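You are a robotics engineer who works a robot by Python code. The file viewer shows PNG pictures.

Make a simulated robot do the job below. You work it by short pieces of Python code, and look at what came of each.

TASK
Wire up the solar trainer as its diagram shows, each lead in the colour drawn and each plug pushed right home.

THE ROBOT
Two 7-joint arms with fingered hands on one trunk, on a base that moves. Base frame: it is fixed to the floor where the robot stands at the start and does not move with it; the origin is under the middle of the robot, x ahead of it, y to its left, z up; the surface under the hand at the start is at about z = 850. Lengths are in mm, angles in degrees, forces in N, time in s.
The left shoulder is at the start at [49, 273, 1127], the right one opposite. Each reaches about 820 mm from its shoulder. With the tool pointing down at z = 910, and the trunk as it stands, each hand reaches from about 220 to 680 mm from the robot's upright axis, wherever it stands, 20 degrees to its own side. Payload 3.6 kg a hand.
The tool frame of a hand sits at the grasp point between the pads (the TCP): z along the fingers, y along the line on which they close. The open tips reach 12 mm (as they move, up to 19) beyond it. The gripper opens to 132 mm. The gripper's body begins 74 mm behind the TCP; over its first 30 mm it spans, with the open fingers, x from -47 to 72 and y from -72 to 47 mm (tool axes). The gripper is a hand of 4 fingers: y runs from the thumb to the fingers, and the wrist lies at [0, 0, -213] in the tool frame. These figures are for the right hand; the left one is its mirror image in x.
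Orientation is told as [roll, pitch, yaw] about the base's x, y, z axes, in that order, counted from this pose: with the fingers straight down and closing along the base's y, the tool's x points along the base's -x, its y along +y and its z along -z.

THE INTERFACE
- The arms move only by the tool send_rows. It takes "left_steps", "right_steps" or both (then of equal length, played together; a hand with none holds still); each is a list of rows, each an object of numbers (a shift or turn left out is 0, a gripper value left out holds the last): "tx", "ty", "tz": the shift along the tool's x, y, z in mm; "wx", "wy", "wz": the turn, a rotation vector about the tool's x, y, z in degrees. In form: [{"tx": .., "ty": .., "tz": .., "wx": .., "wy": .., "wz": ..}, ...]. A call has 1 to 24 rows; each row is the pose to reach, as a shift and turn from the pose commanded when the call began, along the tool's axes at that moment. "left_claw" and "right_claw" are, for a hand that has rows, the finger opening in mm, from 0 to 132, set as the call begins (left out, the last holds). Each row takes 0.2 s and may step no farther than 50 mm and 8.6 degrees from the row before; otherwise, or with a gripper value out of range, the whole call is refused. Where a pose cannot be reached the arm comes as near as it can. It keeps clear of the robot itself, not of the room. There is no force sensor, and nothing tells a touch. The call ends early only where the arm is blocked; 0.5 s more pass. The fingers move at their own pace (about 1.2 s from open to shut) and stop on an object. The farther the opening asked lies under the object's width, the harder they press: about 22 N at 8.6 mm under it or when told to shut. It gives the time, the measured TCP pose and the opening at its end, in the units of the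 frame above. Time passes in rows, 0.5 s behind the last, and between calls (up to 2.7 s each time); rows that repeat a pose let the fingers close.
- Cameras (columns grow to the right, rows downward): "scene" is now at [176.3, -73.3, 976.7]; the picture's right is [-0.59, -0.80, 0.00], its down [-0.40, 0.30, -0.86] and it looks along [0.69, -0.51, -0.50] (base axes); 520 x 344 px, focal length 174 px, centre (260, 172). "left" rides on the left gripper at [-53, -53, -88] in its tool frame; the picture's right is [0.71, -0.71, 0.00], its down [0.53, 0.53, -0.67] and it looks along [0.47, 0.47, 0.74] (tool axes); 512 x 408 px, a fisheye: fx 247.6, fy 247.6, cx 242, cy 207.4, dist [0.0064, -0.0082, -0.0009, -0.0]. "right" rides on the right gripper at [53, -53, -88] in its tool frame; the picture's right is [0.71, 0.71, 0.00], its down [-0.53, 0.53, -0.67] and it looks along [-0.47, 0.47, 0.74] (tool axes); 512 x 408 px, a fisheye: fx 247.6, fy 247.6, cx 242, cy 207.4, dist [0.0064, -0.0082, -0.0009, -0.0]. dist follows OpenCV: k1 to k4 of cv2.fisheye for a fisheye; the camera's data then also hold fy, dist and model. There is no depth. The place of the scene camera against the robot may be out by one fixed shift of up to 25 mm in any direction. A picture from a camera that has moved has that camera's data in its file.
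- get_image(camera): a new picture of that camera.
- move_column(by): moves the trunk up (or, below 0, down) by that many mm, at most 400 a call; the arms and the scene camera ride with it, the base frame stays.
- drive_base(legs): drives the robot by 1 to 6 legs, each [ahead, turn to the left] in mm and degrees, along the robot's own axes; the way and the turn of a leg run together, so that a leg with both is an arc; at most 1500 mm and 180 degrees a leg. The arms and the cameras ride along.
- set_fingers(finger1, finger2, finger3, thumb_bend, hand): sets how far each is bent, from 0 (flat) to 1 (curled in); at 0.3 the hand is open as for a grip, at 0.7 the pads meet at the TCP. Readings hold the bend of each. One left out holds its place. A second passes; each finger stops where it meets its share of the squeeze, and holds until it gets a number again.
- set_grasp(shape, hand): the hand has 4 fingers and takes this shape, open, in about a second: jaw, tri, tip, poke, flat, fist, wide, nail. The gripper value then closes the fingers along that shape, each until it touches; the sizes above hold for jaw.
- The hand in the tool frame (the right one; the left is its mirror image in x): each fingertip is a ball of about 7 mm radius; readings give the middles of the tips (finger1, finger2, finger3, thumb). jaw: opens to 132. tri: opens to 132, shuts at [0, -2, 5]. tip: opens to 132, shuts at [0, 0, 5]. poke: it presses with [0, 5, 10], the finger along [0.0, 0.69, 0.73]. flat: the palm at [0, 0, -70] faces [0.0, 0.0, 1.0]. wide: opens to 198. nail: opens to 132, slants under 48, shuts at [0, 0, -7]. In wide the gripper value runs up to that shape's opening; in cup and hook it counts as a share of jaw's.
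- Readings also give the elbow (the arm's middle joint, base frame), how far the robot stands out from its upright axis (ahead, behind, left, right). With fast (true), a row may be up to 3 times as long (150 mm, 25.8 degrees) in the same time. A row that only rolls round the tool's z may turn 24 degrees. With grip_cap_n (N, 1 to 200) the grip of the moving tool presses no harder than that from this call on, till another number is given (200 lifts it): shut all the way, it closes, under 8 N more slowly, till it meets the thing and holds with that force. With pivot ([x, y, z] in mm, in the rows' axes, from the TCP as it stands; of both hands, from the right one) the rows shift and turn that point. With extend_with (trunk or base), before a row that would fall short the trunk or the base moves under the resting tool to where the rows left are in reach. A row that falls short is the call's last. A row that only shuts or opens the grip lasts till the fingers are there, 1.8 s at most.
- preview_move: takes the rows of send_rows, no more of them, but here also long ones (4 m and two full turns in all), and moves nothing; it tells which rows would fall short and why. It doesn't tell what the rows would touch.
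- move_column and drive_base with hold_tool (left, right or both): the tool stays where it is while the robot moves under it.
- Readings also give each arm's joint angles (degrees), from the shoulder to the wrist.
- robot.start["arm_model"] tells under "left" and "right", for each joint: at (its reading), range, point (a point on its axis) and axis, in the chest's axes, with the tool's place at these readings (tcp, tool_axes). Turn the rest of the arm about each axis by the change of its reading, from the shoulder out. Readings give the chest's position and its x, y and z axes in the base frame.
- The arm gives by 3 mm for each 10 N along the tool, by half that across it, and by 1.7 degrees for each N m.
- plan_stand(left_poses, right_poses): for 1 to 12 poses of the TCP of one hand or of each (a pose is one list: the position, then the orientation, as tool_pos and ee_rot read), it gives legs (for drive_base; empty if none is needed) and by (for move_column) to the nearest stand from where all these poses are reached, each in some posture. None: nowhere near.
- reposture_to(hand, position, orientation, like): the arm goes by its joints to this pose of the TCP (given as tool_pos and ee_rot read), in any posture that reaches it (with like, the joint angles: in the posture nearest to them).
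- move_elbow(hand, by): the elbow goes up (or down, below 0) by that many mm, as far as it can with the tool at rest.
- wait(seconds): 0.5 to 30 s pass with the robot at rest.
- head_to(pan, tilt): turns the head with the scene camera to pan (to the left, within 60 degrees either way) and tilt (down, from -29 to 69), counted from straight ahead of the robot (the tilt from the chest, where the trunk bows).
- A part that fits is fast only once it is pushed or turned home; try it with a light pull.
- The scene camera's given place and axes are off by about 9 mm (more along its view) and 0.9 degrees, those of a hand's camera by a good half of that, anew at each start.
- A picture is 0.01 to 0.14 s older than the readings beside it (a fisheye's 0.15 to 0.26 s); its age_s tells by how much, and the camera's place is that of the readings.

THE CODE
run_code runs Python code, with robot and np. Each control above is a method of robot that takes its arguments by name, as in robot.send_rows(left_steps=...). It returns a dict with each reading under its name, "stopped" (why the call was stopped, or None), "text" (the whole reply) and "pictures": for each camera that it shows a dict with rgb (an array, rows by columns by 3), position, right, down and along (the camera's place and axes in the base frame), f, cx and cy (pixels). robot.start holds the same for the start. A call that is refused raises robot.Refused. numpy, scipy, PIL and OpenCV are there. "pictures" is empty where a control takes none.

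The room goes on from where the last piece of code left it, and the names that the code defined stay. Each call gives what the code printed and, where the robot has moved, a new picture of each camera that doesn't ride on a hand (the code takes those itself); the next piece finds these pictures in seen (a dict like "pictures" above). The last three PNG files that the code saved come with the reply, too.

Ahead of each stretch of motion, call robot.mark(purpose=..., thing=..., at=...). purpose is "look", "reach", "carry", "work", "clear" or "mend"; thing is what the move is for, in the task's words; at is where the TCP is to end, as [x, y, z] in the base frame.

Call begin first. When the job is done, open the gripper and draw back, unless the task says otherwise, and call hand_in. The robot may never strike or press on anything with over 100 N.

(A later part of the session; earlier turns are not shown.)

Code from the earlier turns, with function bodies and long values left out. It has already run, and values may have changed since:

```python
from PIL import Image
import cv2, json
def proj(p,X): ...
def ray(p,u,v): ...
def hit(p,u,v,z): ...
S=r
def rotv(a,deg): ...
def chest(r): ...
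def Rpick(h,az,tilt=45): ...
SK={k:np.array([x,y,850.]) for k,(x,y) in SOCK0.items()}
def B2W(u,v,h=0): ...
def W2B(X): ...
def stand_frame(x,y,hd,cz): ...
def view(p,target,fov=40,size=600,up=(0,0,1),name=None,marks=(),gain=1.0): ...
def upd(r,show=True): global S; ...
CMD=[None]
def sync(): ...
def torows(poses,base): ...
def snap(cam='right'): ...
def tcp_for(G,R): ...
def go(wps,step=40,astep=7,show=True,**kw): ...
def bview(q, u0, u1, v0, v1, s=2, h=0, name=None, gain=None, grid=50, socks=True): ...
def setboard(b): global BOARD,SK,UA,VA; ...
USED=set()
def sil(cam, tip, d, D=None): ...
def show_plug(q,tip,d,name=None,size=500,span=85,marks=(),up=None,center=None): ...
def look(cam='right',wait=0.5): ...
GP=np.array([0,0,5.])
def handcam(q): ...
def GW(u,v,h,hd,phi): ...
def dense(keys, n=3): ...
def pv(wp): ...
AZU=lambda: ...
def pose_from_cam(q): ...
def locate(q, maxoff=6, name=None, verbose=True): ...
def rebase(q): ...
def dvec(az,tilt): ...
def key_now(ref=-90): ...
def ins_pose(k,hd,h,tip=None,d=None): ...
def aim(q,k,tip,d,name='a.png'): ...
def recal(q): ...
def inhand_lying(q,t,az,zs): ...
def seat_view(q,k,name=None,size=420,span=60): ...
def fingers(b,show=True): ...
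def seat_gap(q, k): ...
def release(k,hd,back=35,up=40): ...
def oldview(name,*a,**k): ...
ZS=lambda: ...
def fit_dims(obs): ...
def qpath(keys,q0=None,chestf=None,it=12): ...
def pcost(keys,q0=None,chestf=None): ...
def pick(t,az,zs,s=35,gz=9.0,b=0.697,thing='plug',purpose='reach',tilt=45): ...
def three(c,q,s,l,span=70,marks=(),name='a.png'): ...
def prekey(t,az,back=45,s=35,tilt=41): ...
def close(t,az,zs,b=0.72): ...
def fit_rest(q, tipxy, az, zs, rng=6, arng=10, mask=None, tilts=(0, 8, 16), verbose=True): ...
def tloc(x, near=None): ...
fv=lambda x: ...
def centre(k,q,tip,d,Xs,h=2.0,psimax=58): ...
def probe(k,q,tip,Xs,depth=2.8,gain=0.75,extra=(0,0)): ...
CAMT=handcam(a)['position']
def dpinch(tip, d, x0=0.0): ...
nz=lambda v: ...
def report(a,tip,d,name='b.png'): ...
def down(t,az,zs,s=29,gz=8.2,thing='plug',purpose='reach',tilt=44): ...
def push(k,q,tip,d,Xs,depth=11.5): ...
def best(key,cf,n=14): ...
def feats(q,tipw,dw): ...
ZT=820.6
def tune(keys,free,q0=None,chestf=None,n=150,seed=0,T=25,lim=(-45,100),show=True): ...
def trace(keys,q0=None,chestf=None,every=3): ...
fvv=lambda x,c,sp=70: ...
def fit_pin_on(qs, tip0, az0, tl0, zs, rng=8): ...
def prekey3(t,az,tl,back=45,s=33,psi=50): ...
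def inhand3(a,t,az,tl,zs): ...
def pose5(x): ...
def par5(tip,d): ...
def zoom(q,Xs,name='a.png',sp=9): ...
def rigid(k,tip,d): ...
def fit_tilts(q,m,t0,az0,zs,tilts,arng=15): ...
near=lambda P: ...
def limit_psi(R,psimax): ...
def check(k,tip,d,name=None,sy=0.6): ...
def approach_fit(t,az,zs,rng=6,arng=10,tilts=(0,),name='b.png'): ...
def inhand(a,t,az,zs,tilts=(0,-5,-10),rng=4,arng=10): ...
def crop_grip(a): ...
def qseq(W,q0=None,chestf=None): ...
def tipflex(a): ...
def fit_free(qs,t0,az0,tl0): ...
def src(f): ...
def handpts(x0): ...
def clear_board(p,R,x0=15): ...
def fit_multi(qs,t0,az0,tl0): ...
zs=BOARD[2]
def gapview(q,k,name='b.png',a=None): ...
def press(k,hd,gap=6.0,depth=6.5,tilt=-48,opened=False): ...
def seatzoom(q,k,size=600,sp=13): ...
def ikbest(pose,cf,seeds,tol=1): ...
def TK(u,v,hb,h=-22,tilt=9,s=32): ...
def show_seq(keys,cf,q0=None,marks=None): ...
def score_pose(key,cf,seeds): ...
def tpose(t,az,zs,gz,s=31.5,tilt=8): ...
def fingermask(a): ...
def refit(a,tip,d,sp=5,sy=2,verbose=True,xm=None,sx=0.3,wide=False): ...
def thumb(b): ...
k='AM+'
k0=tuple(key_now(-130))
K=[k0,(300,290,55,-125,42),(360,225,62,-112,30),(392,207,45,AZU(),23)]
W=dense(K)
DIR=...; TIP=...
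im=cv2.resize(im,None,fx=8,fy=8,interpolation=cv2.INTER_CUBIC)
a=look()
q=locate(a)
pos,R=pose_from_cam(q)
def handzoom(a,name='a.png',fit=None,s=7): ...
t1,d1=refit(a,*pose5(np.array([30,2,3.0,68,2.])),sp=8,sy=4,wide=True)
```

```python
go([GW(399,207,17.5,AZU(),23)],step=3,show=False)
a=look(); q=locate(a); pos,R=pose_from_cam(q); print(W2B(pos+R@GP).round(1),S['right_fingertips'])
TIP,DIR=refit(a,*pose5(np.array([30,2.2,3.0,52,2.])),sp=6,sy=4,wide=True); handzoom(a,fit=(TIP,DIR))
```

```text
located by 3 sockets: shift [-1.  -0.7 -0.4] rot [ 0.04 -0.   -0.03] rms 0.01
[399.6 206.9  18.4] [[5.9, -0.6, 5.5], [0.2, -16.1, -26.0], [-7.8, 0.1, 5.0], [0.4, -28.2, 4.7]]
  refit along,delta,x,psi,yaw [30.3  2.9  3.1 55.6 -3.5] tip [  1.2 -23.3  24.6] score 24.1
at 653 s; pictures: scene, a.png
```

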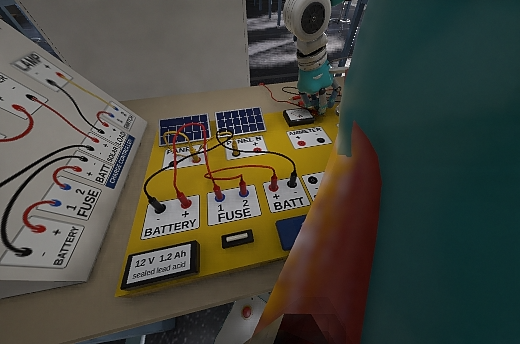

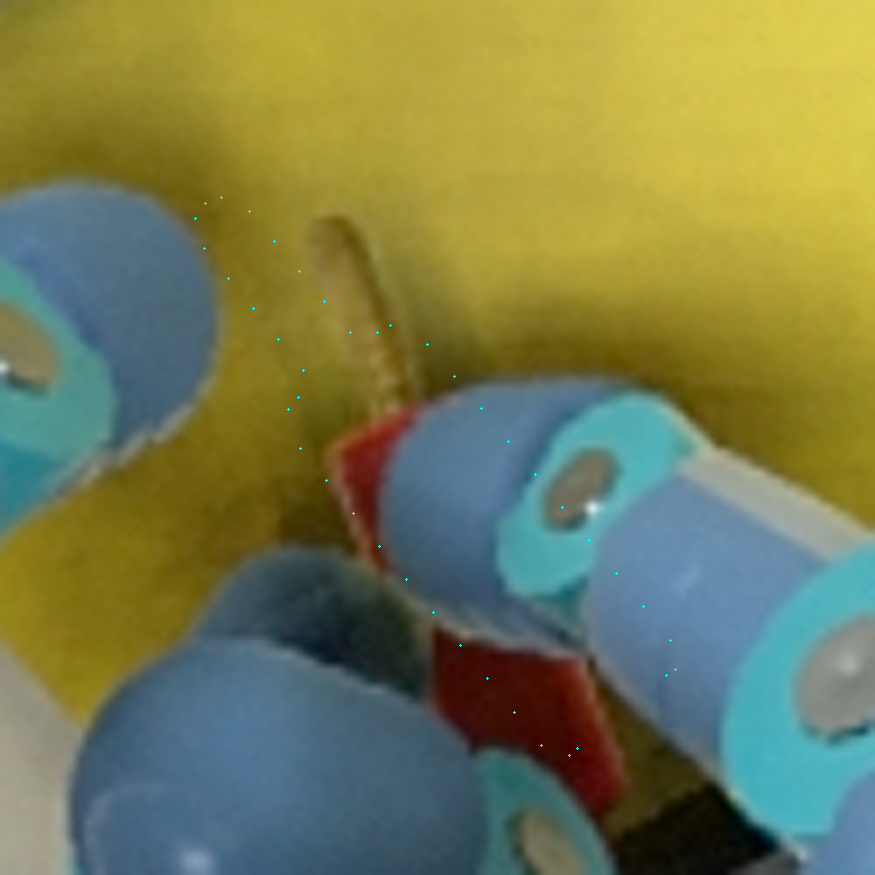

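```python
robot.mark(purpose="mend",thing="red plug leaning on the ammeter",at=list(CMD[0][0].round()))
fingers(0.645)
a=look(wait=0); q=locate(a); rebase(q); m=fingermask(a); pos,R=pose_from_cam(q)
handzoom(a)
X=hit(q,180+330/7-0.5,125+222/7-0.5,zs+2); print(W2B(X).round(1))
t,az,tl=fit_pin_on([(q,m,1)],X,AZU(),22,zs,rng=4)
t,az,tl=fit_tilts(q,m,t,az,zs,(16,19,22,25,28),arng=9)
TIP,DIR=R.T@(t-pos),R.T@dvec(az,tl); print(par5(TIP,DIR).round(1),[W2B(t-s_*dvec(az,tl)).round(1) for s_ in (32,46,57)]); handzoom(a,fit=(TIP,DIR))
```

```text
tips [15.7, -0.5, 6.0] [-17.0, -0.1, 4.7]
located by 3 sockets: shift [ 0.3 -0.4 -0.4] rot [ 0.02 -0.04 -0.01] rms 0.02
[422. 202.   2.]
  tip [422.9 206.5   1.7] heading -9.3 tilt 11.6 score 29.6
16 28.2 [420.7 208.1   1.5] -4.9
19 27.9 [420.4 208.1   1.4] -3.5
22 27.6 [423.2 207.4   1.3] -2.3
25 27.3 [423.1 207.9   1.2] 0.2
28 26.1 [423.  206.9   1.1] 0.8
[24.7  9.9 -3.4 52.   4.7] [array([390. , 210.7,  10.3]), array([376.6, 211.9,  14.2]), array([366.1, 212.8,  17.2])]
at 654 s; pictures: scene, a.png
```

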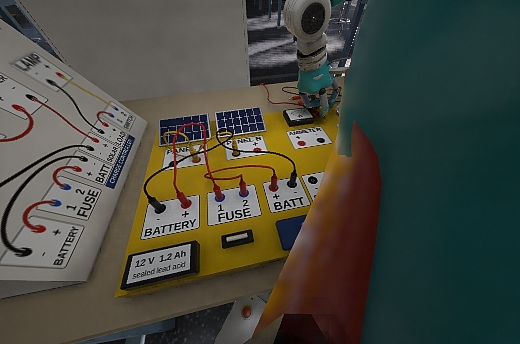

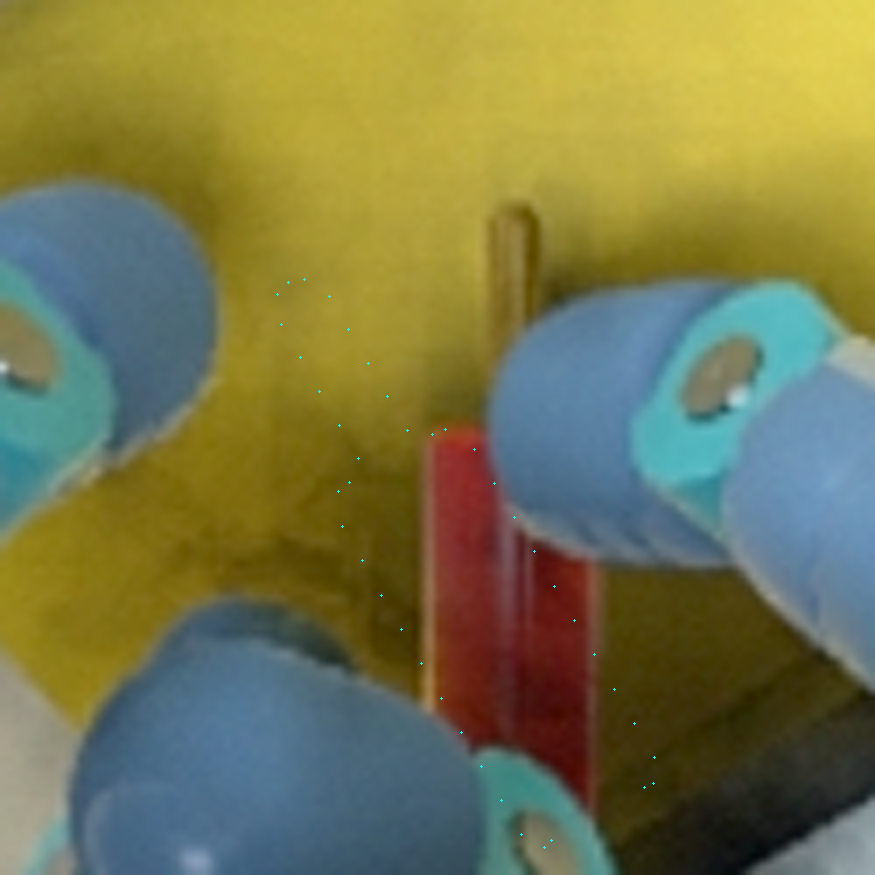

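```python
pt=lambda u,v,h,s=7:W2B(hit(q,180+u/s-0.5,125+v/s-0.5,zs+h)).round(1)
print('tip',[pt(513,205,h) for h in (2,5.7)],'front',[pt(511,432,h) for h in (5.7,8)],'axis rear',[pt(512,800,h) for h in (5.7,12,16,20)])
X=B2W(*pt(513,207,1.5))
t,az,tl=fit_pin_on([(q,m,1)],X,AZU()-32,20,zs,rng=3)
t,az,tl=fit_tilts(q,m,t,az,zs,(14,18,22,26,30),arng=12)
TIP,DIR=R.T@(t-pos),R.T@dvec(az,tl); print(par5(TIP,DIR).round(1),[W2B(t-s_*dvec(az,tl)).round(1) for s_ in (32,46,57)]); handzoom(a,fit=(TIP,DIR))
s_=snap('scene'); c=B2W(385,210,15); Image.fromarray(np.hstack([view(s_,c,fvv(s_,c,70),600,gain=1.8)[0],cv2.resize(a['rgb'],(753,600),interpolation=cv2.INTER_CUBIC)])).save('b.png')
```

```text
tip [array([414.1, 190.5,   2. ]), array([414.2, 189.3,   5.7])] front [array([401.8, 200.7,   5.7]), array([402.2, 199.7,   8. ])] axis rear [array([378.3, 221.8,   5.7]), array([380.5, 217.9,  12. ]), array([381.9, 215.4,  16. ]), array([383.2, 212.9,  20. ])]
  tip [414.4 190.5   1.2] heading -37.5 tilt 24.5 score 34.8
14 33.7 [414.  190.5   1.6] -39.4
18 33.8 [414.  190.6   1.4] -38.0
22 34.1 [414.2 190.6   1.3] -38.3
26 34.8 [413.9 190.7   1.2] -35.5
30 33.9 [414.  190.8   1. ] -36.4
[24.3  7.   3.4 37.3 31.5] [array([390.5, 207.3,  15.2]), array([380.3, 214.7,  21.3]), array([372.2, 220.4,  26.2])]
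at 654 s; pictures: a.png, b.png
```

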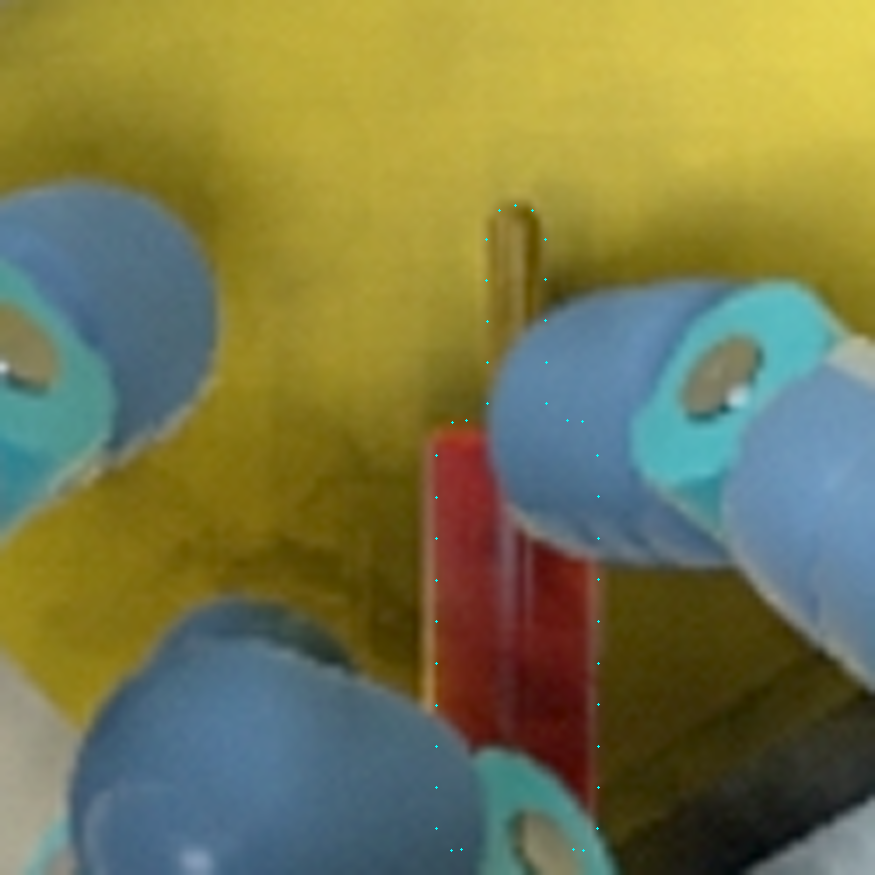

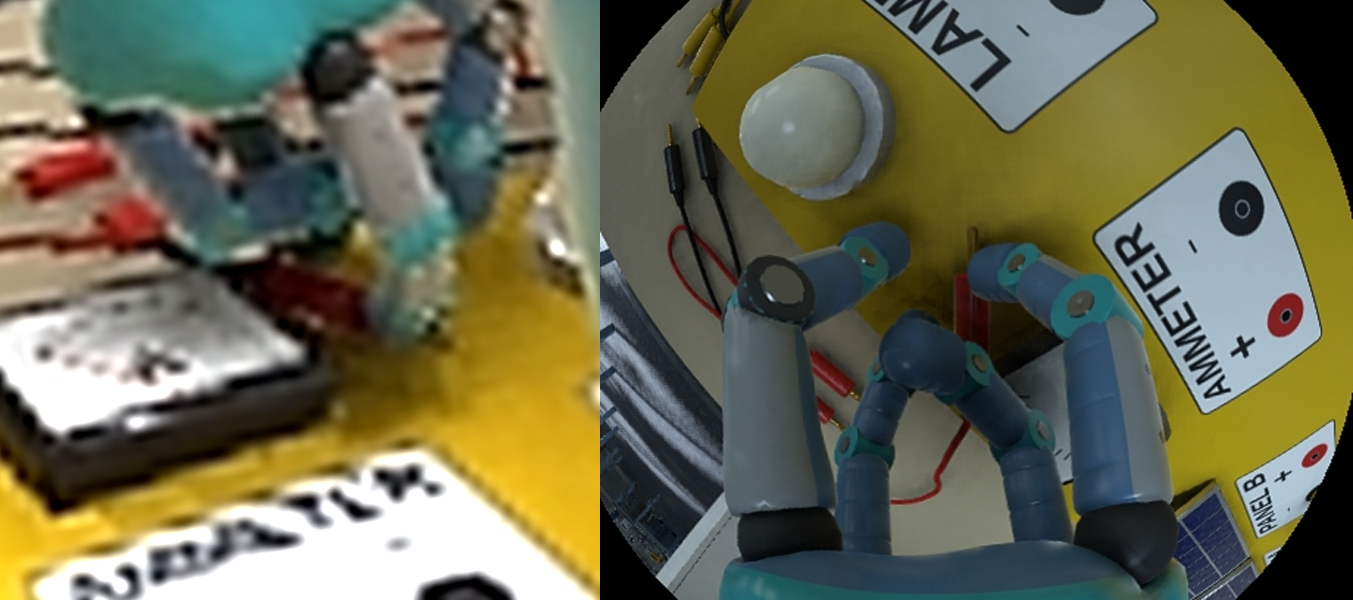

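```python
def handpts(x0,yt=28.3):
    P_=[]
    def chain(ch):
        for (p1,r1),(p2,r2) in zip(ch,ch[1:]):
            for w in np.linspace(0,1,5): P_.append((*(np.array(p1,float)*(1-w)+np.array(p2,float)*w),r1*(1-w)+r2*w))
    fin=lambda x:[((x,5.5),7),((x+13-(x-10)*0.17,-11),7.5),((x+25-(x-10)*0.4,-31),10),((38,-80),11)]
    for sg in (1,-1): chain([((sg*x,0,z),r) for (x,z),r in fin(x0)])
    chain([((0,-x,z),r) for (x,z),r in fin(yt)])
    chain([((0,-16,-26),7),((0,4,-22),7.5),((0,28,-30),10),((0,38,-80),11)])
    P_+=[(53,-53,-88,22)]
    for th in np.radians(np.arange(0,360,45)): P_+=[(27*np.cos(th),27*np.sin(th),-95,22),(25*np.cos(th),25*np.sin(th),-130,22)]
    return np.array(P_,float)
HN=['f1']*15+['f3']*15+['thumb']*15+['f2']*15+['camera']+['palm']*16
BOXES={'board':(-43,557.5,-125,255,0),'ammeter':(305,377.5,173,235,20),'controller':(200,440,-122,-72,14),'dusk':(470,520,-112,-68,15),'battery':(-25,72,-120,-80,20),'fuse':(105,160,-95,-77,10)}
def clearance(p,R,x0=15,yt=28.3,skip=(),extra=()):
    H=handpts(x0,yt); X=p+H[:,:3]@R.T; O=B2W(0,0,0); B=np.c_[(X-O)@UA,(X-O)@VA,X[:,2]-O[2]]; out={}
    def put(nm,dd):
        dd=dd-H[:,3]; i=int(dd.argmin()); out[nm]=(float(round(dd[i],1)),HN[i])
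    for nm,(u0,u1,v0,v1,h1) in BOXES.items():
        put(nm,np.linalg.norm(np.maximum(0,np.c_[np.maximum(B[:,0]-u1,u0-B[:,0]),np.maximum(B[:,1]-v1,v0-B[:,1]),B[:,2]-h1]),axis=1))
    put('table',X[:,2]-ZT)
    hp=9+(np.clip(B[:,1],170,237)-170)*26/67; put('panel',np.linalg.norm(np.maximum(0,np.c_[np.maximum(B[:,0]-241,-22-B[:,0]),np.maximum(B[:,1]-237,170-B[:,1]),(B[:,2]-hp)*0.93]),axis=1))
    put('lamp',np.linalg.norm(np.maximum(0,np.c_[np.hypot(B[:,0]-476,B[:,1]-201)-27,B[:,2]-45]),axis=1))
    for kk in list(USED)+list(extra):
        if kk in skip: continue
        b=W2B(SK[kk]); put(kk,np.linalg.norm(np.maximum(0,np.c_[np.hypot(B[:,0]-b[0],B[:,1]-b[1])-5.7,B[:,2]-44]),axis=1))
    return sorted(out.items(),key=lambda kv:kv[1][0])[:3]
az=AZU()-37; tl=23.5; t=B2W(414.1,190.6,1.3); d=dvec(az,tl)
for roll in (0,-10,-20,-30):
    R=rotv(d,roll)@Rpick('right',az,90-50-tl); G=t-30*d
    print(roll,clearance(tcp_for(G,R),R,14.5),round(np.degrees(np.arctan2(R[0,0],-R[1,0]))-AZU()))
```

```text
0 [('ammeter', (-6.4, 'f1')), ('board', (5.8, 'f1')), ('lamp', (23.8, 'thumb'))] -37
-10 [('ammeter', (-2.7, 'f1')), ('board', (3.5, 'f3')), ('lamp', (17.8, 'thumb'))] -33
-20 [('ammeter', (-0.5, 'f1')), ('board', (1.3, 'f3')), ('lamp', (12.5, 'thumb'))] -29
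-30 [('board', (-0.8, 'f3')), ('ammeter', (2.2, 'f1')), ('lamp', (8.6, 'thumb'))] -24
at 654 s; pictures: none, as the robot has not moved
```

```python
Q1=q; M1=m
R=rotv(d,-20)@Rpick('right',az,90-50-tl); G=t-29.5*d
p_,Rc=CMD[0]; p1=tcp_for(G,R)-17*R[:,2]
go([(p_+[0,0,11],Rc),(p1,R)],step=8,astep=7,show=False)
fingers(0.655,False)
a=look(wait=0); q=locate(a); rebase(q); m=fingermask(a); pos,Rr=pose_from_cam(q)
t2,az2,tl2=fit_tilts(q,m,t,az,zs,(20,23,26),arng=6)
t3,az3,tl3=fit_pin_on([(q,m,1),(Q1,M1,1)],t2,az2,tl2,zs,rng=1.5)
TIP,DIR=Rr.T@(t3-pos),Rr.T@dvec(az3,tl3); print(par5(TIP,DIR).round(1)); report(a,TIP,DIR)
```

```text
located by 3 sockets: shift [ 0.6 -0.7 -0.9] rot [-0.02 -0.07  0.  ] rms 0.02
20 49.6 [413.4 190.9   1.4] -38.6
23 49.7 [413.2 191.    1.3] -38.2
26 48.8 [412.8 191.2   1.2] -38.2
  tip [414.2 190.3   1.6] heading -39.7 tilt 12.8 score 83.7
[38.8 19.  -5.1 59.2  6. ]
  along 38.3 offset x -5.1 dpinch 8.5 psi 59.0 tips [14.8, -0.6, 5.8] [-15.0, 0.2, 5.3] half 14.9
at 657 s; pictures: scene, b.png
```

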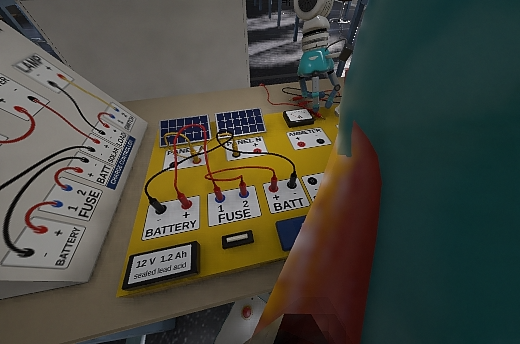

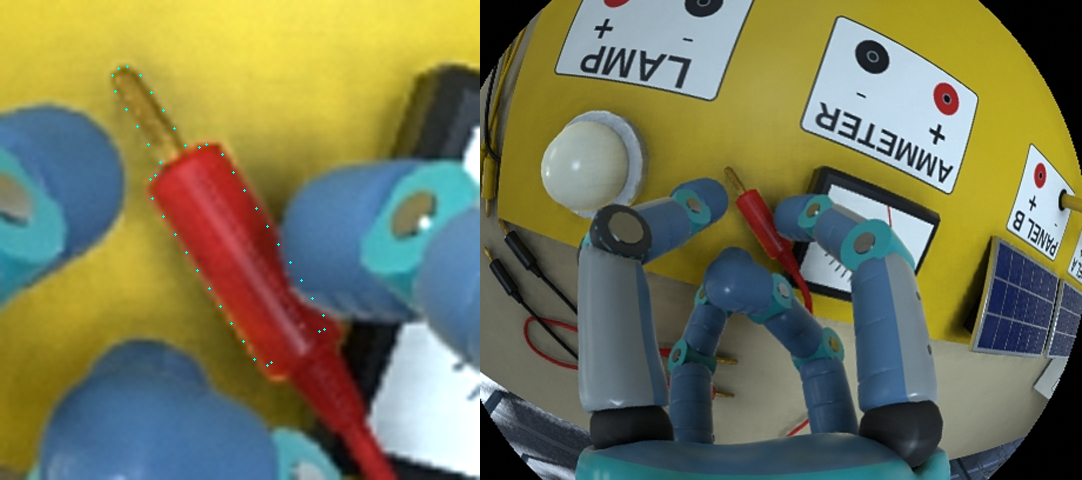

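```python
handzoom(a,fit=(Rr.T@(t2-pos),Rr.T@dvec(az2,tl2)))
for tl_ in (14,18,22,26):
    tt,aa,_=fit_tilts(q,m,t2,az2,zs,(tl_,),arng=3); dd=dvec(aa,tl_)
    print('    tail px',((proj(q,tt-46.4*dd)-[180,125]+0.5)*7).round(),'relief end',((proj(q,tt-57.5*dd)-[180,125]+0.5)*7).round(),W2B(tt-57.5*dd).round(1))
bview(q,350,430,165,250,s=9,h=20,name='b.png',grid=10)
```

```text
14 50.0 [414.1 190.3   1.6] -39.5
    tail px [521. 613.] relief end [595. 730.] [371.1 225.8  15.5]
18 48.9 [414.1 190.4   1.4] -38.8
    tail px [525. 614.] relief end [602. 735.] [371.4 224.7  19.2]
22 49.8 [413.3 191.    1.3] -38.3
    tail px [534. 623.] relief end [613. 747.] [371.4 224.   22.8]
26 48.8 [412.8 191.2   1.2] -38.2
    tail px [534. 626.] relief end [614. 753.] [372.2 223.2  26.4]
at 657 s; pictures: a.png, b.png
```

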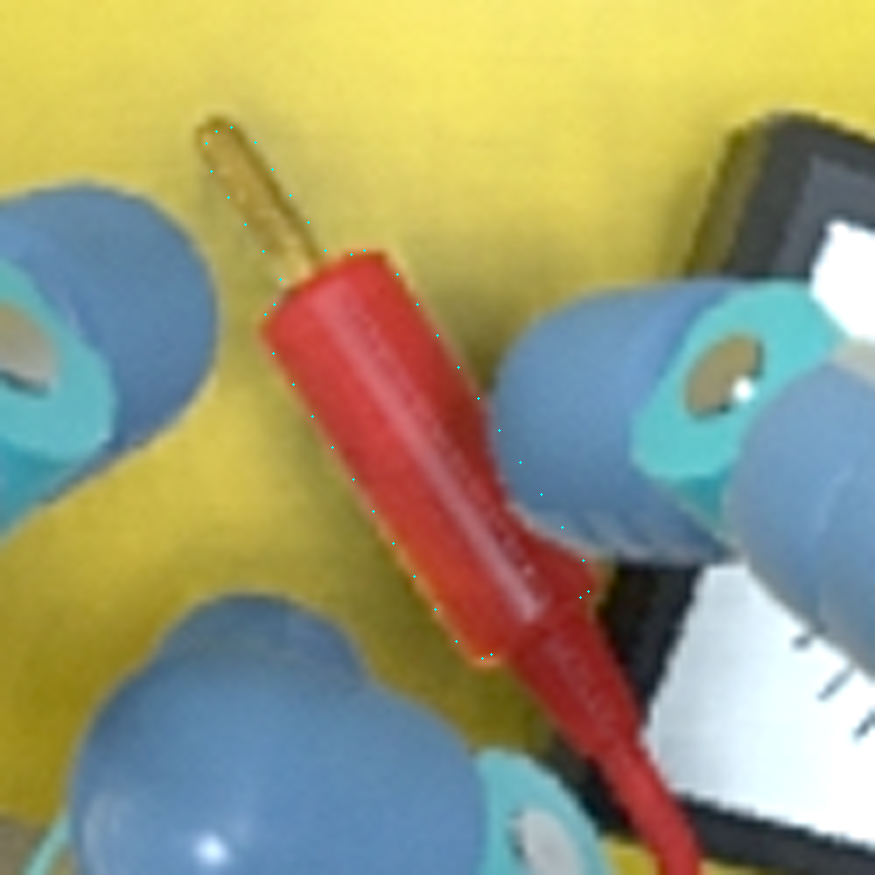

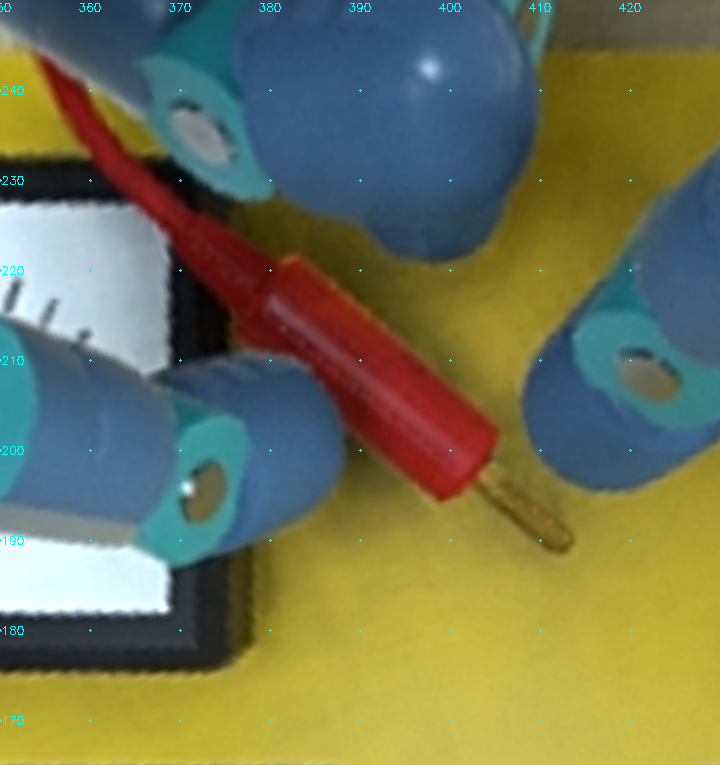

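```python
t,az,tl=t2,az2,23; d=dvec(az,tl)
R=rotv(d,-20)@Rpick('right',az,90-50-tl); G=t-30.5*d
print(clearance(tcp_for(G,R),R,14.5))
go([(tcp_for(G,R),R)],step=6,show=False,grip_cap_n=10)
a=look(); q=locate(a); pos,Rr=pose_from_cam(q); t3,az3,tl3=fit_tilts(q,fingermask(a),t,az,zs,(23,),arng=3)
TIP,DIR=Rr.T@(t3-pos),Rr.T@dvec(az3,tl3); x=par5(TIP,DIR); print(x.round(1),'give',(pos-CMD[0][0]).round(1)); report(a,TIP,DIR,'a.png')
if abs(x[2])<3 and x[1]<1.5:
    fingers(0.70); a=look(wait=0.5); f_=S['right_fingertips']; print(f_)
    TIP,DIR=refit(a,TIP,DIR,xm=None,sx=1.0); report(a,TIP,DIR)
```

```text
[('ammeter', (-1.8, 'f1')), ('board', (1.2, 'f3')), ('lamp', (13.9, 'thumb'))]
located by 3 sockets: shift [-0.2 -0.1 -0.1] rot [ 0.01 -0.04  0.01] rms 0.02
23 47.7 [413.3 190.9   1.3] -37.2
[30.1 -0.1  1.1 50.3 -0.8] give [ 0.  -0.6 -0.6]
  along 30.1 offset x 1.1 dpinch 2.0 psi 50.0 tips [14.8, -0.6, 5.8] [-15.0, 0.2, 5.3] half 14.9
  tips [12.1, 0.0, 8.1] [-11.3, -0.5, 6.9]
[[12.1, 0.0, 8.1], [0.2, -16.1, -26.0], [-11.3, -0.5, 6.9], [0.4, -28.2, 4.7]]
  refit along,delta,x,psi,yaw [30.6 -0.4  1.5 55.   0.4] tip [  1.7 -25.3  22.3] score 47.1
  along 30.6 offset x 1.5 dpinch 2.5 psi 55.0 tips [12.1, 0.0, 8.1] [-11.3, -0.5, 6.9] half 11.7
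at 661 s; pictures: scene, a.png, b.png
```

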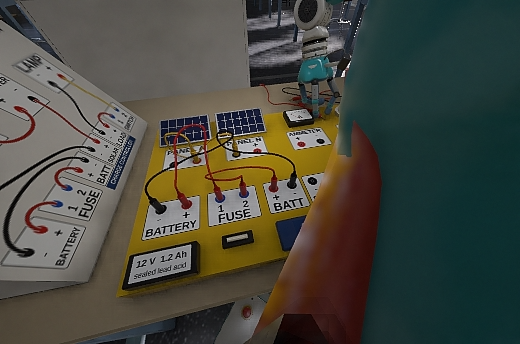

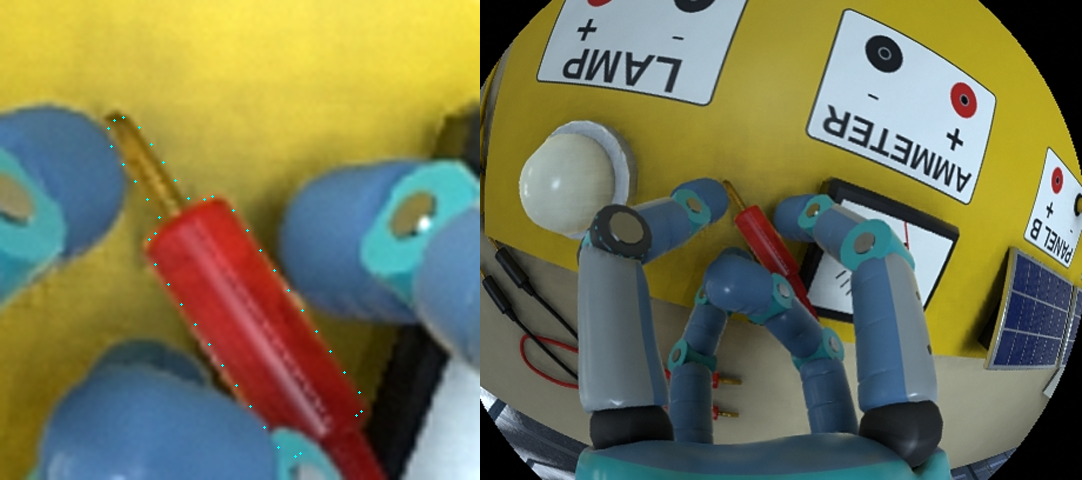

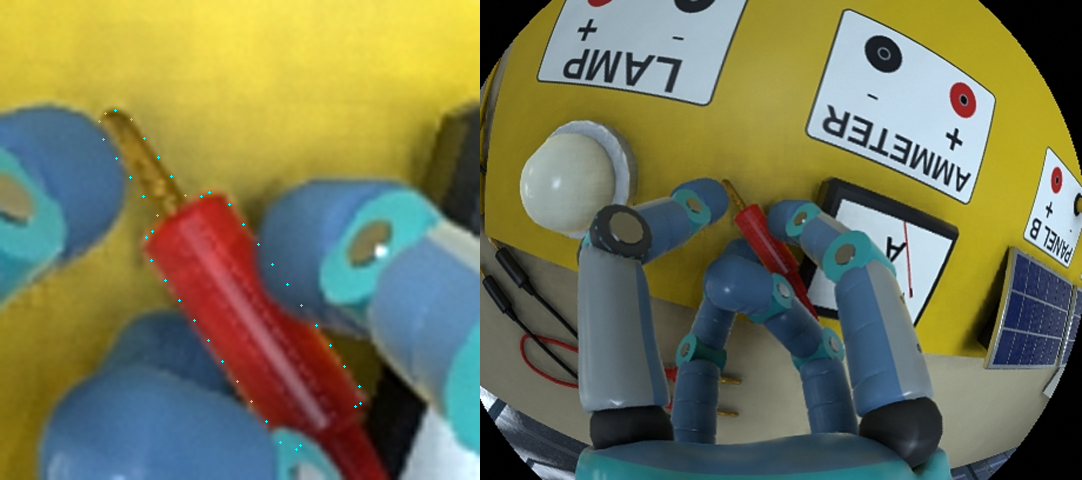

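```python
TIP,DIR=pose5(np.array([30.4,0.8,0.7,52,-0.5])); hd=-78
thumb(0.607)
p_,Rc=CMD[0]
robot.mark(purpose="carry",thing="red lead's first plug to AMMETER +",at=list(ins_pose(k,hd,14)[0].round()))
K=[(385,198,55,-122,42),(350,150,95,-98,68),(315,114,88,-80,90)]
W=[(p_+[0,0,14],Rc),GW(*K[0])]+dense(K)
pe,Re=ins_pose(k,hd,14); Re=limit_psi(Re,54); pe=SK[k]+[0,0,14]-Re@TIP
print(qseq(W+[(pe,Re)])[::2].round()); print(clearance(*ins_pose(k,hd,-5),10,22))
if pv(W+[(pe,Re)]):
    go(W,step=25,astep=7,show=False)
    a=look(wait=0); f_=S['right_fingertips']; t1,d1=refit(a,TIP,DIR,xm=(f_[0][0]+f_[2][0])/2,wide=True); report(a,t1,d1)
```

```text
tips [[12.1, 0.0, 8.1], [0.2, -16.1, -26.0], [-10.3, -0.5, 6.7], [1.1, -22.8, 4.8]]
[[  24.   93.  -72.   96.  109.  -60.  -17.    0.]
 [  20.  109.  -74.  126.   71.  -35.    7.    0.]
 [  18.  114.  -76.  131.   69.  -21.   -1.    0.]
 [  14.  117.  -77.  131.   89.   -8.  -31.    0.]
 [  54.  116. -120.  128.  156.  -11. -111.    0.]
 [  74.  115. -138.  125.  158.  -19. -121.   19.]
 [ -36.   81.  -18.  105.  148.  -41. -122.    0.]]
[('board', (0.8, 'thumb')), ('ammeter', (21.0, 'thumb')), ('table', (30.6, 'thumb'))]
  preview 16 rows: every row is in reach
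  refit along,delta,x,psi,yaw [28.5 -4.8  2.6 58.9  2. ] tip [  3.6 -26.9  15.6] score 33.6
  along 28.6 offset x 2.6 dpinch 0.3 psi 59.0 tips [9.4, 0.3, 6.4] [-4.0, -0.3, 4.0] half 6.7
at 666 s; pictures: scene, b.png
```

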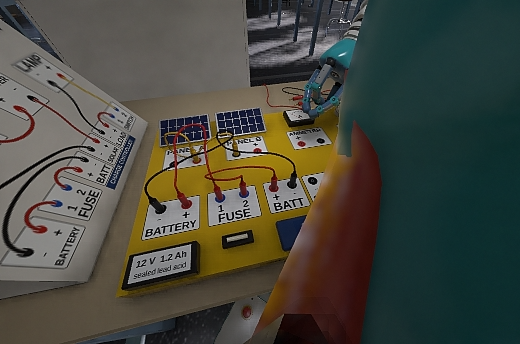

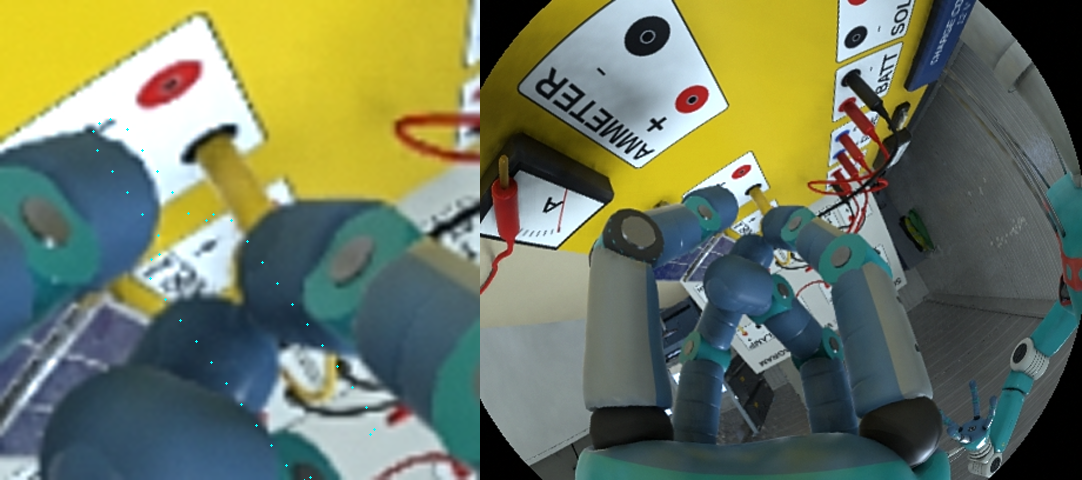

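```python
q=locate(a); rebase(q); s_=snap('scene'); ql=snap('left')
c=B2W(250,300,-10); im1=view(s_,c,fvv(s_,c,230),800,gain=1.7)[0]
c=B2W(365,215,15); im2,vq=view(q,c,fvv(q,c,60),800,gain=1.5)
Image.fromarray(np.hstack([im1,im2])).save('a.png')
print(W2B(hit(s_,263,82,ZT+5)).round(), W2B(q['position']).round(), S['right_joint angles'], S['right_bend'])
Image.fromarray(ql['rgb']).save('b.png')
```

```text
located by 4 sockets: shift [-0.2 -0.5 -0.6] rot [-0.11 -0.34  0.01] rms 0.11
[311. 515. -25.] [431. 108. 109.] [-43.7, 102.4, -19.0, 116.9, -3.8, 27.7, 41.2] [0.68, 0.92, 0.71, 0.6]
at 666 s; pictures: a.png, b.png
```

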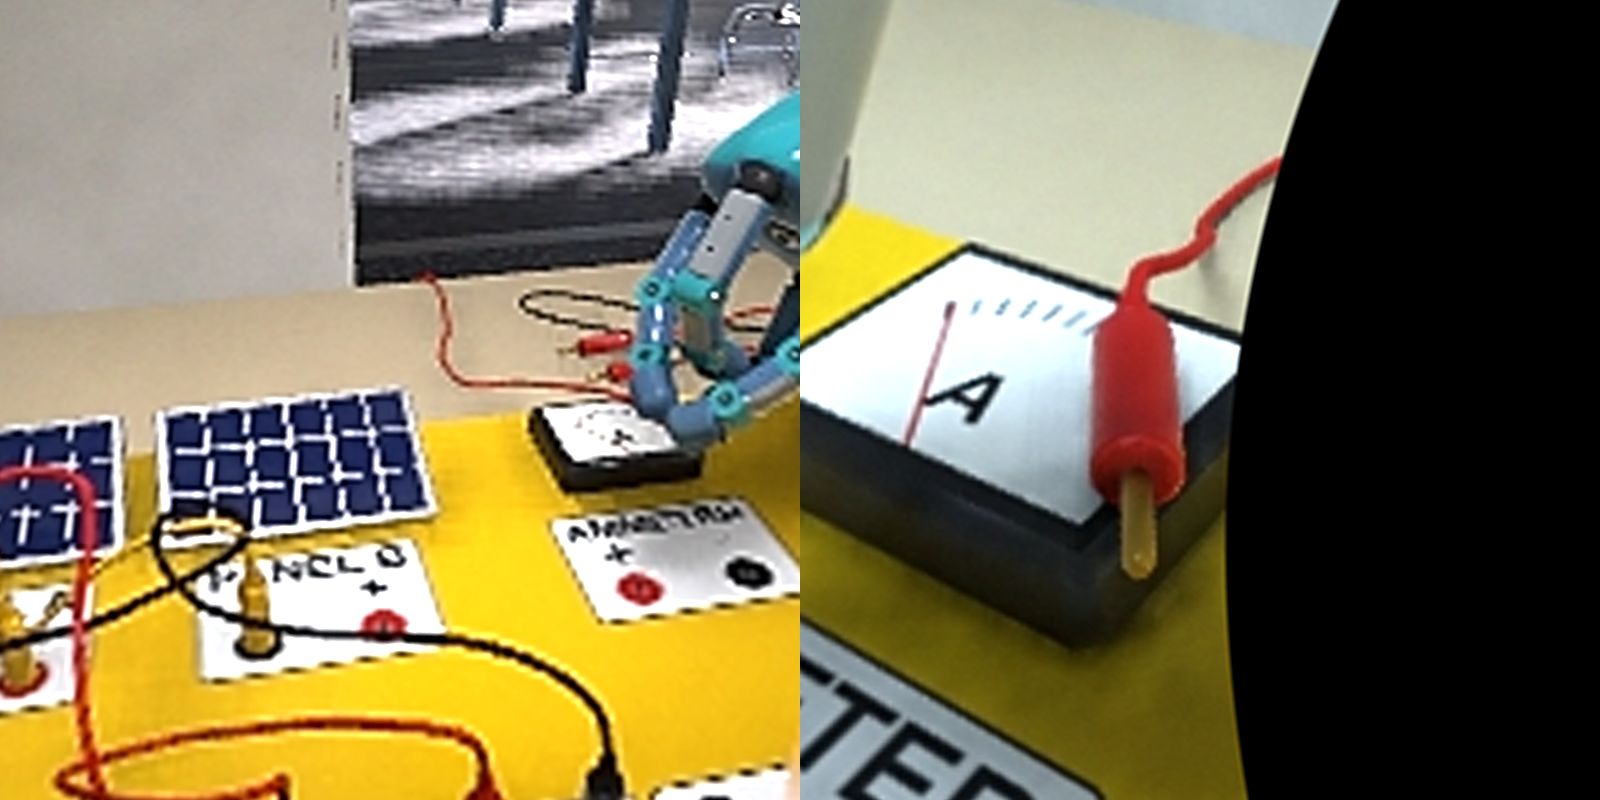

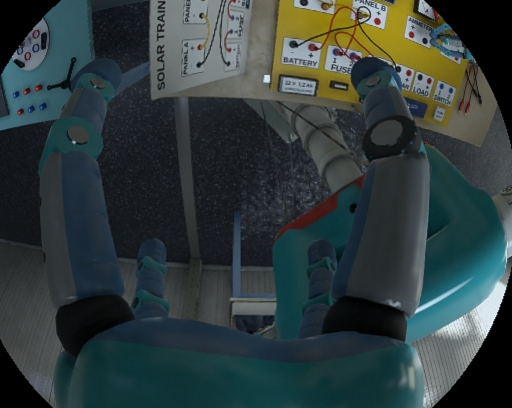

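```python
k0=tuple(key_now(-80)); cf=chest(S)
for K in ([k0,(315,250,120,-60,55),(318,420,55,-15,22)],[k0,(315,220,125,-75,45),(318,330,100,-45,25),(318,420,55,-15,22)]):
    show_seq(K,cf); print(pv(dense(K)))
    print(robot.preview_move(right_steps=torows(dense(K)[-1:],CMD[0]))['text'][:600])
print(ikbest(GW(318,420,55,-15,22),cf,[[35,85,-65,80,100,-55,-90],[35,85,-65,80,-80,55,90]]))
```

```text
[315 250 120 -60  55] [ -2 102 -29 111 -78  54 104] min|q6| 27 step 17 err 0 margin 27 elbow [548 148 492]
    [318 420  55 -15  22] [  13   81  -39   89 -123   53   70] min|q6| 53 step 8 err 0 margin 37 elbow [515 170 388]
  preview 16 rows: every row is in reach
True
every row is in reach
right fingertips at the last pose, as now bent (base frame): [[619.0, -400.0, 906.0], [624.0, -392.0, 942.0], [622.0, -387.0, 908.0], [642.0, -396.0, 916.0]]
    [315 220 125 -75  45] [-51 143  -4 120 -63  17 127] min|q6| 17 step 22 err 0 margin 4 elbow [394 157 614]
    [318 330 100 -45  25] [ -64  145    9  107 -100   26  131] min|q6| 23 step 8 err 17 margin 2 elbow [377 174 582]
    [318 420  55 -15  22] [ -64  145    1   99 -125    7  124] min|q6| 7 step 8 err 80 margin 2 elbow [378 175 582]
  preview 18 rows: every row is in reach
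True
every row is in reach
right fingertips at the last pose, as now bent (base frame): [[619.0, -400.0, 906.0], [624.0, -392.0, 942.0], [622.0, -387.0, 908.0], [642.0, -396.0, 916.0]]
[(0, -54, [35, 88, -71, 90, 62, -42, -102], [492, 189, 435]), (0, -46, [35, 88, -71, 90, -118, 42, 78], [492, 189, 435])]
at 666 s; pictures: scene
```

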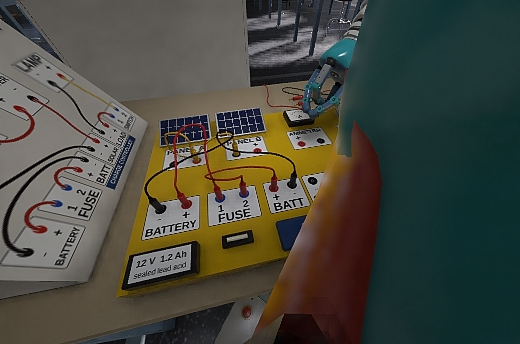

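```python
K=[k0,(315,250,120,-60,55),(316,440,50,-15,28)]
robot.mark(purpose="mend",thing="red lead's plug at the table's far edge",at=list(GW(*K[-1])[0].round()))
upd(robot.set_fingers(finger1=0.645,finger3=0.645,hand='right'),False)
go(dense(K),step=42,astep=7.5,show=False)
a=look(); q=a; rebase(q); print(S['right_joint angles'],W2B(q['position']).round())
c=B2W(311,495,-30); im,vq=view(q,c,fvv(q,c,60),700,gain=1.2)
Image.fromarray(np.hstack([im,cv2.resize(a['rgb'],(878,700),interpolation=cv2.INTER_CUBIC)])).save('b.png')
```

```text
[16.6, 75.2, -33.6, 77.8, -115.0, 59.9, 54.8] [367. 468. 151.]
at 672 s; pictures: scene, b.png
```

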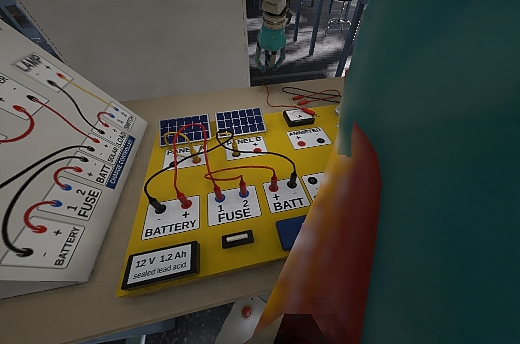

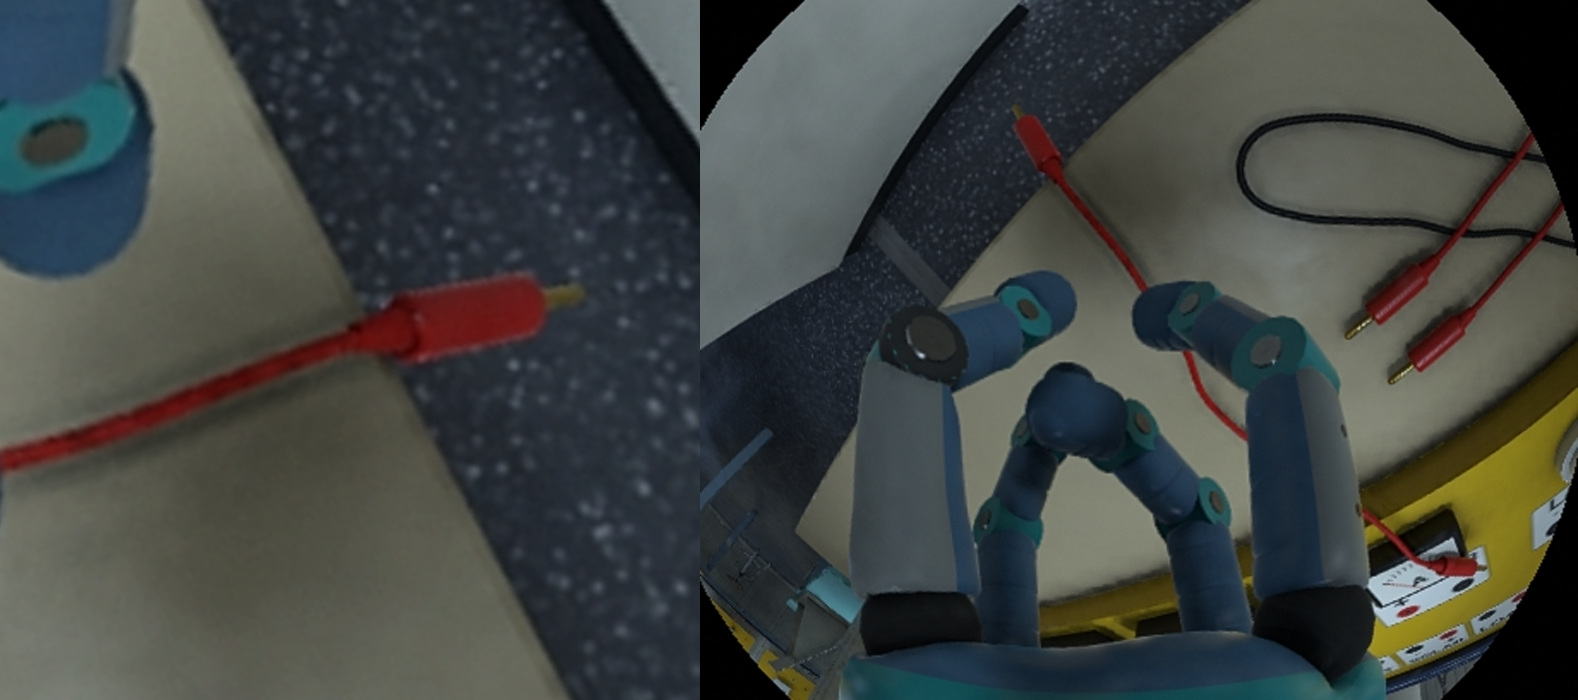

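```python
HT=ZT-BOARD[2]
print('edge',[W2B(hit(vq,u,v,ZT)).round(1) for u,v in ((205,20),(365,310),(565,685))])
Xr=hit(vq,375,334,ZT+3.0); print('relief at edge',W2B(Xr).round(1))
def on_ray(vq,uv,X0,L,far=True):
    r=ray(vq,*uv); r=r/np.linalg.norm(r); o=vq['position']-X0; b=o@r; disc=b*b-(o@o-L*L)
    return vq['position']+r*(-b+(1 if far else -1)*np.sqrt(max(disc,0)))
for L in (52,53.5,55):
    tt=on_ray(vq,(584,294),Xr,L); dd=(tt-Xr)/L
    print(L,W2B(tt).round(1),'heading',round(np.degrees(np.arctan2(dd[1],dd[0]))-AZU(),1),'tilt',round(np.degrees(np.arcsin(-dd[2])),1),'tail px',proj(vq,tt-46.4*dd).round(),'front px',proj(vq,tt-16*dd).round())
L=53.5; t=on_ray(vq,(584,294),Xr,L); d=(t-Xr)/L; az=np.degrees(np.arctan2(d[1],d[0])); tl=np.degrees(np.arcsin(-d[2]))
show_plug(q,t,d,name='b.png',size=600)
R=Rpick('right',az,90-52-tl); G=t-32*d
for cz in (1291,1230,1170):
    print(cz,ikbest((tcp_for(G,R),R),stand_frame(-61.5,-77.7,33.5,cz),[S['right_joint angles']]))
```

```text
edge [array([239.1, 499.3, -29.9]), array([305.6, 500.5, -29.9]), array([375.1, 500.8, -29.9])]
relief at edge [311.3 499.6 -26.9]
52 [313.7 544.7 -52.5] heading 86.8 tilt 29.6 tail px [401. 329.] front px [526. 305.]
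53.5 [313.3 545.4 -54.4] heading 87.5 tilt 30.9 tail px [407. 328.] front px [528. 305.]
55 [312.8 546.1 -56.2] heading 88.1 tilt 32.2 tail px [412. 327.] front px [530. 304.]
1291 [(26, -12, [44, 52, -66, 14, -79, 51, 15], [335, 198, 313])]
1230 [(7, -14, [46, 55, -43, 16, -101, 63, 15], [310, 211, 281])]
1170 [(0, -31, [43, 64, -37, 33, -105, 72, 23], [381, 217, 241])]
at 672 s; pictures: b.png
```

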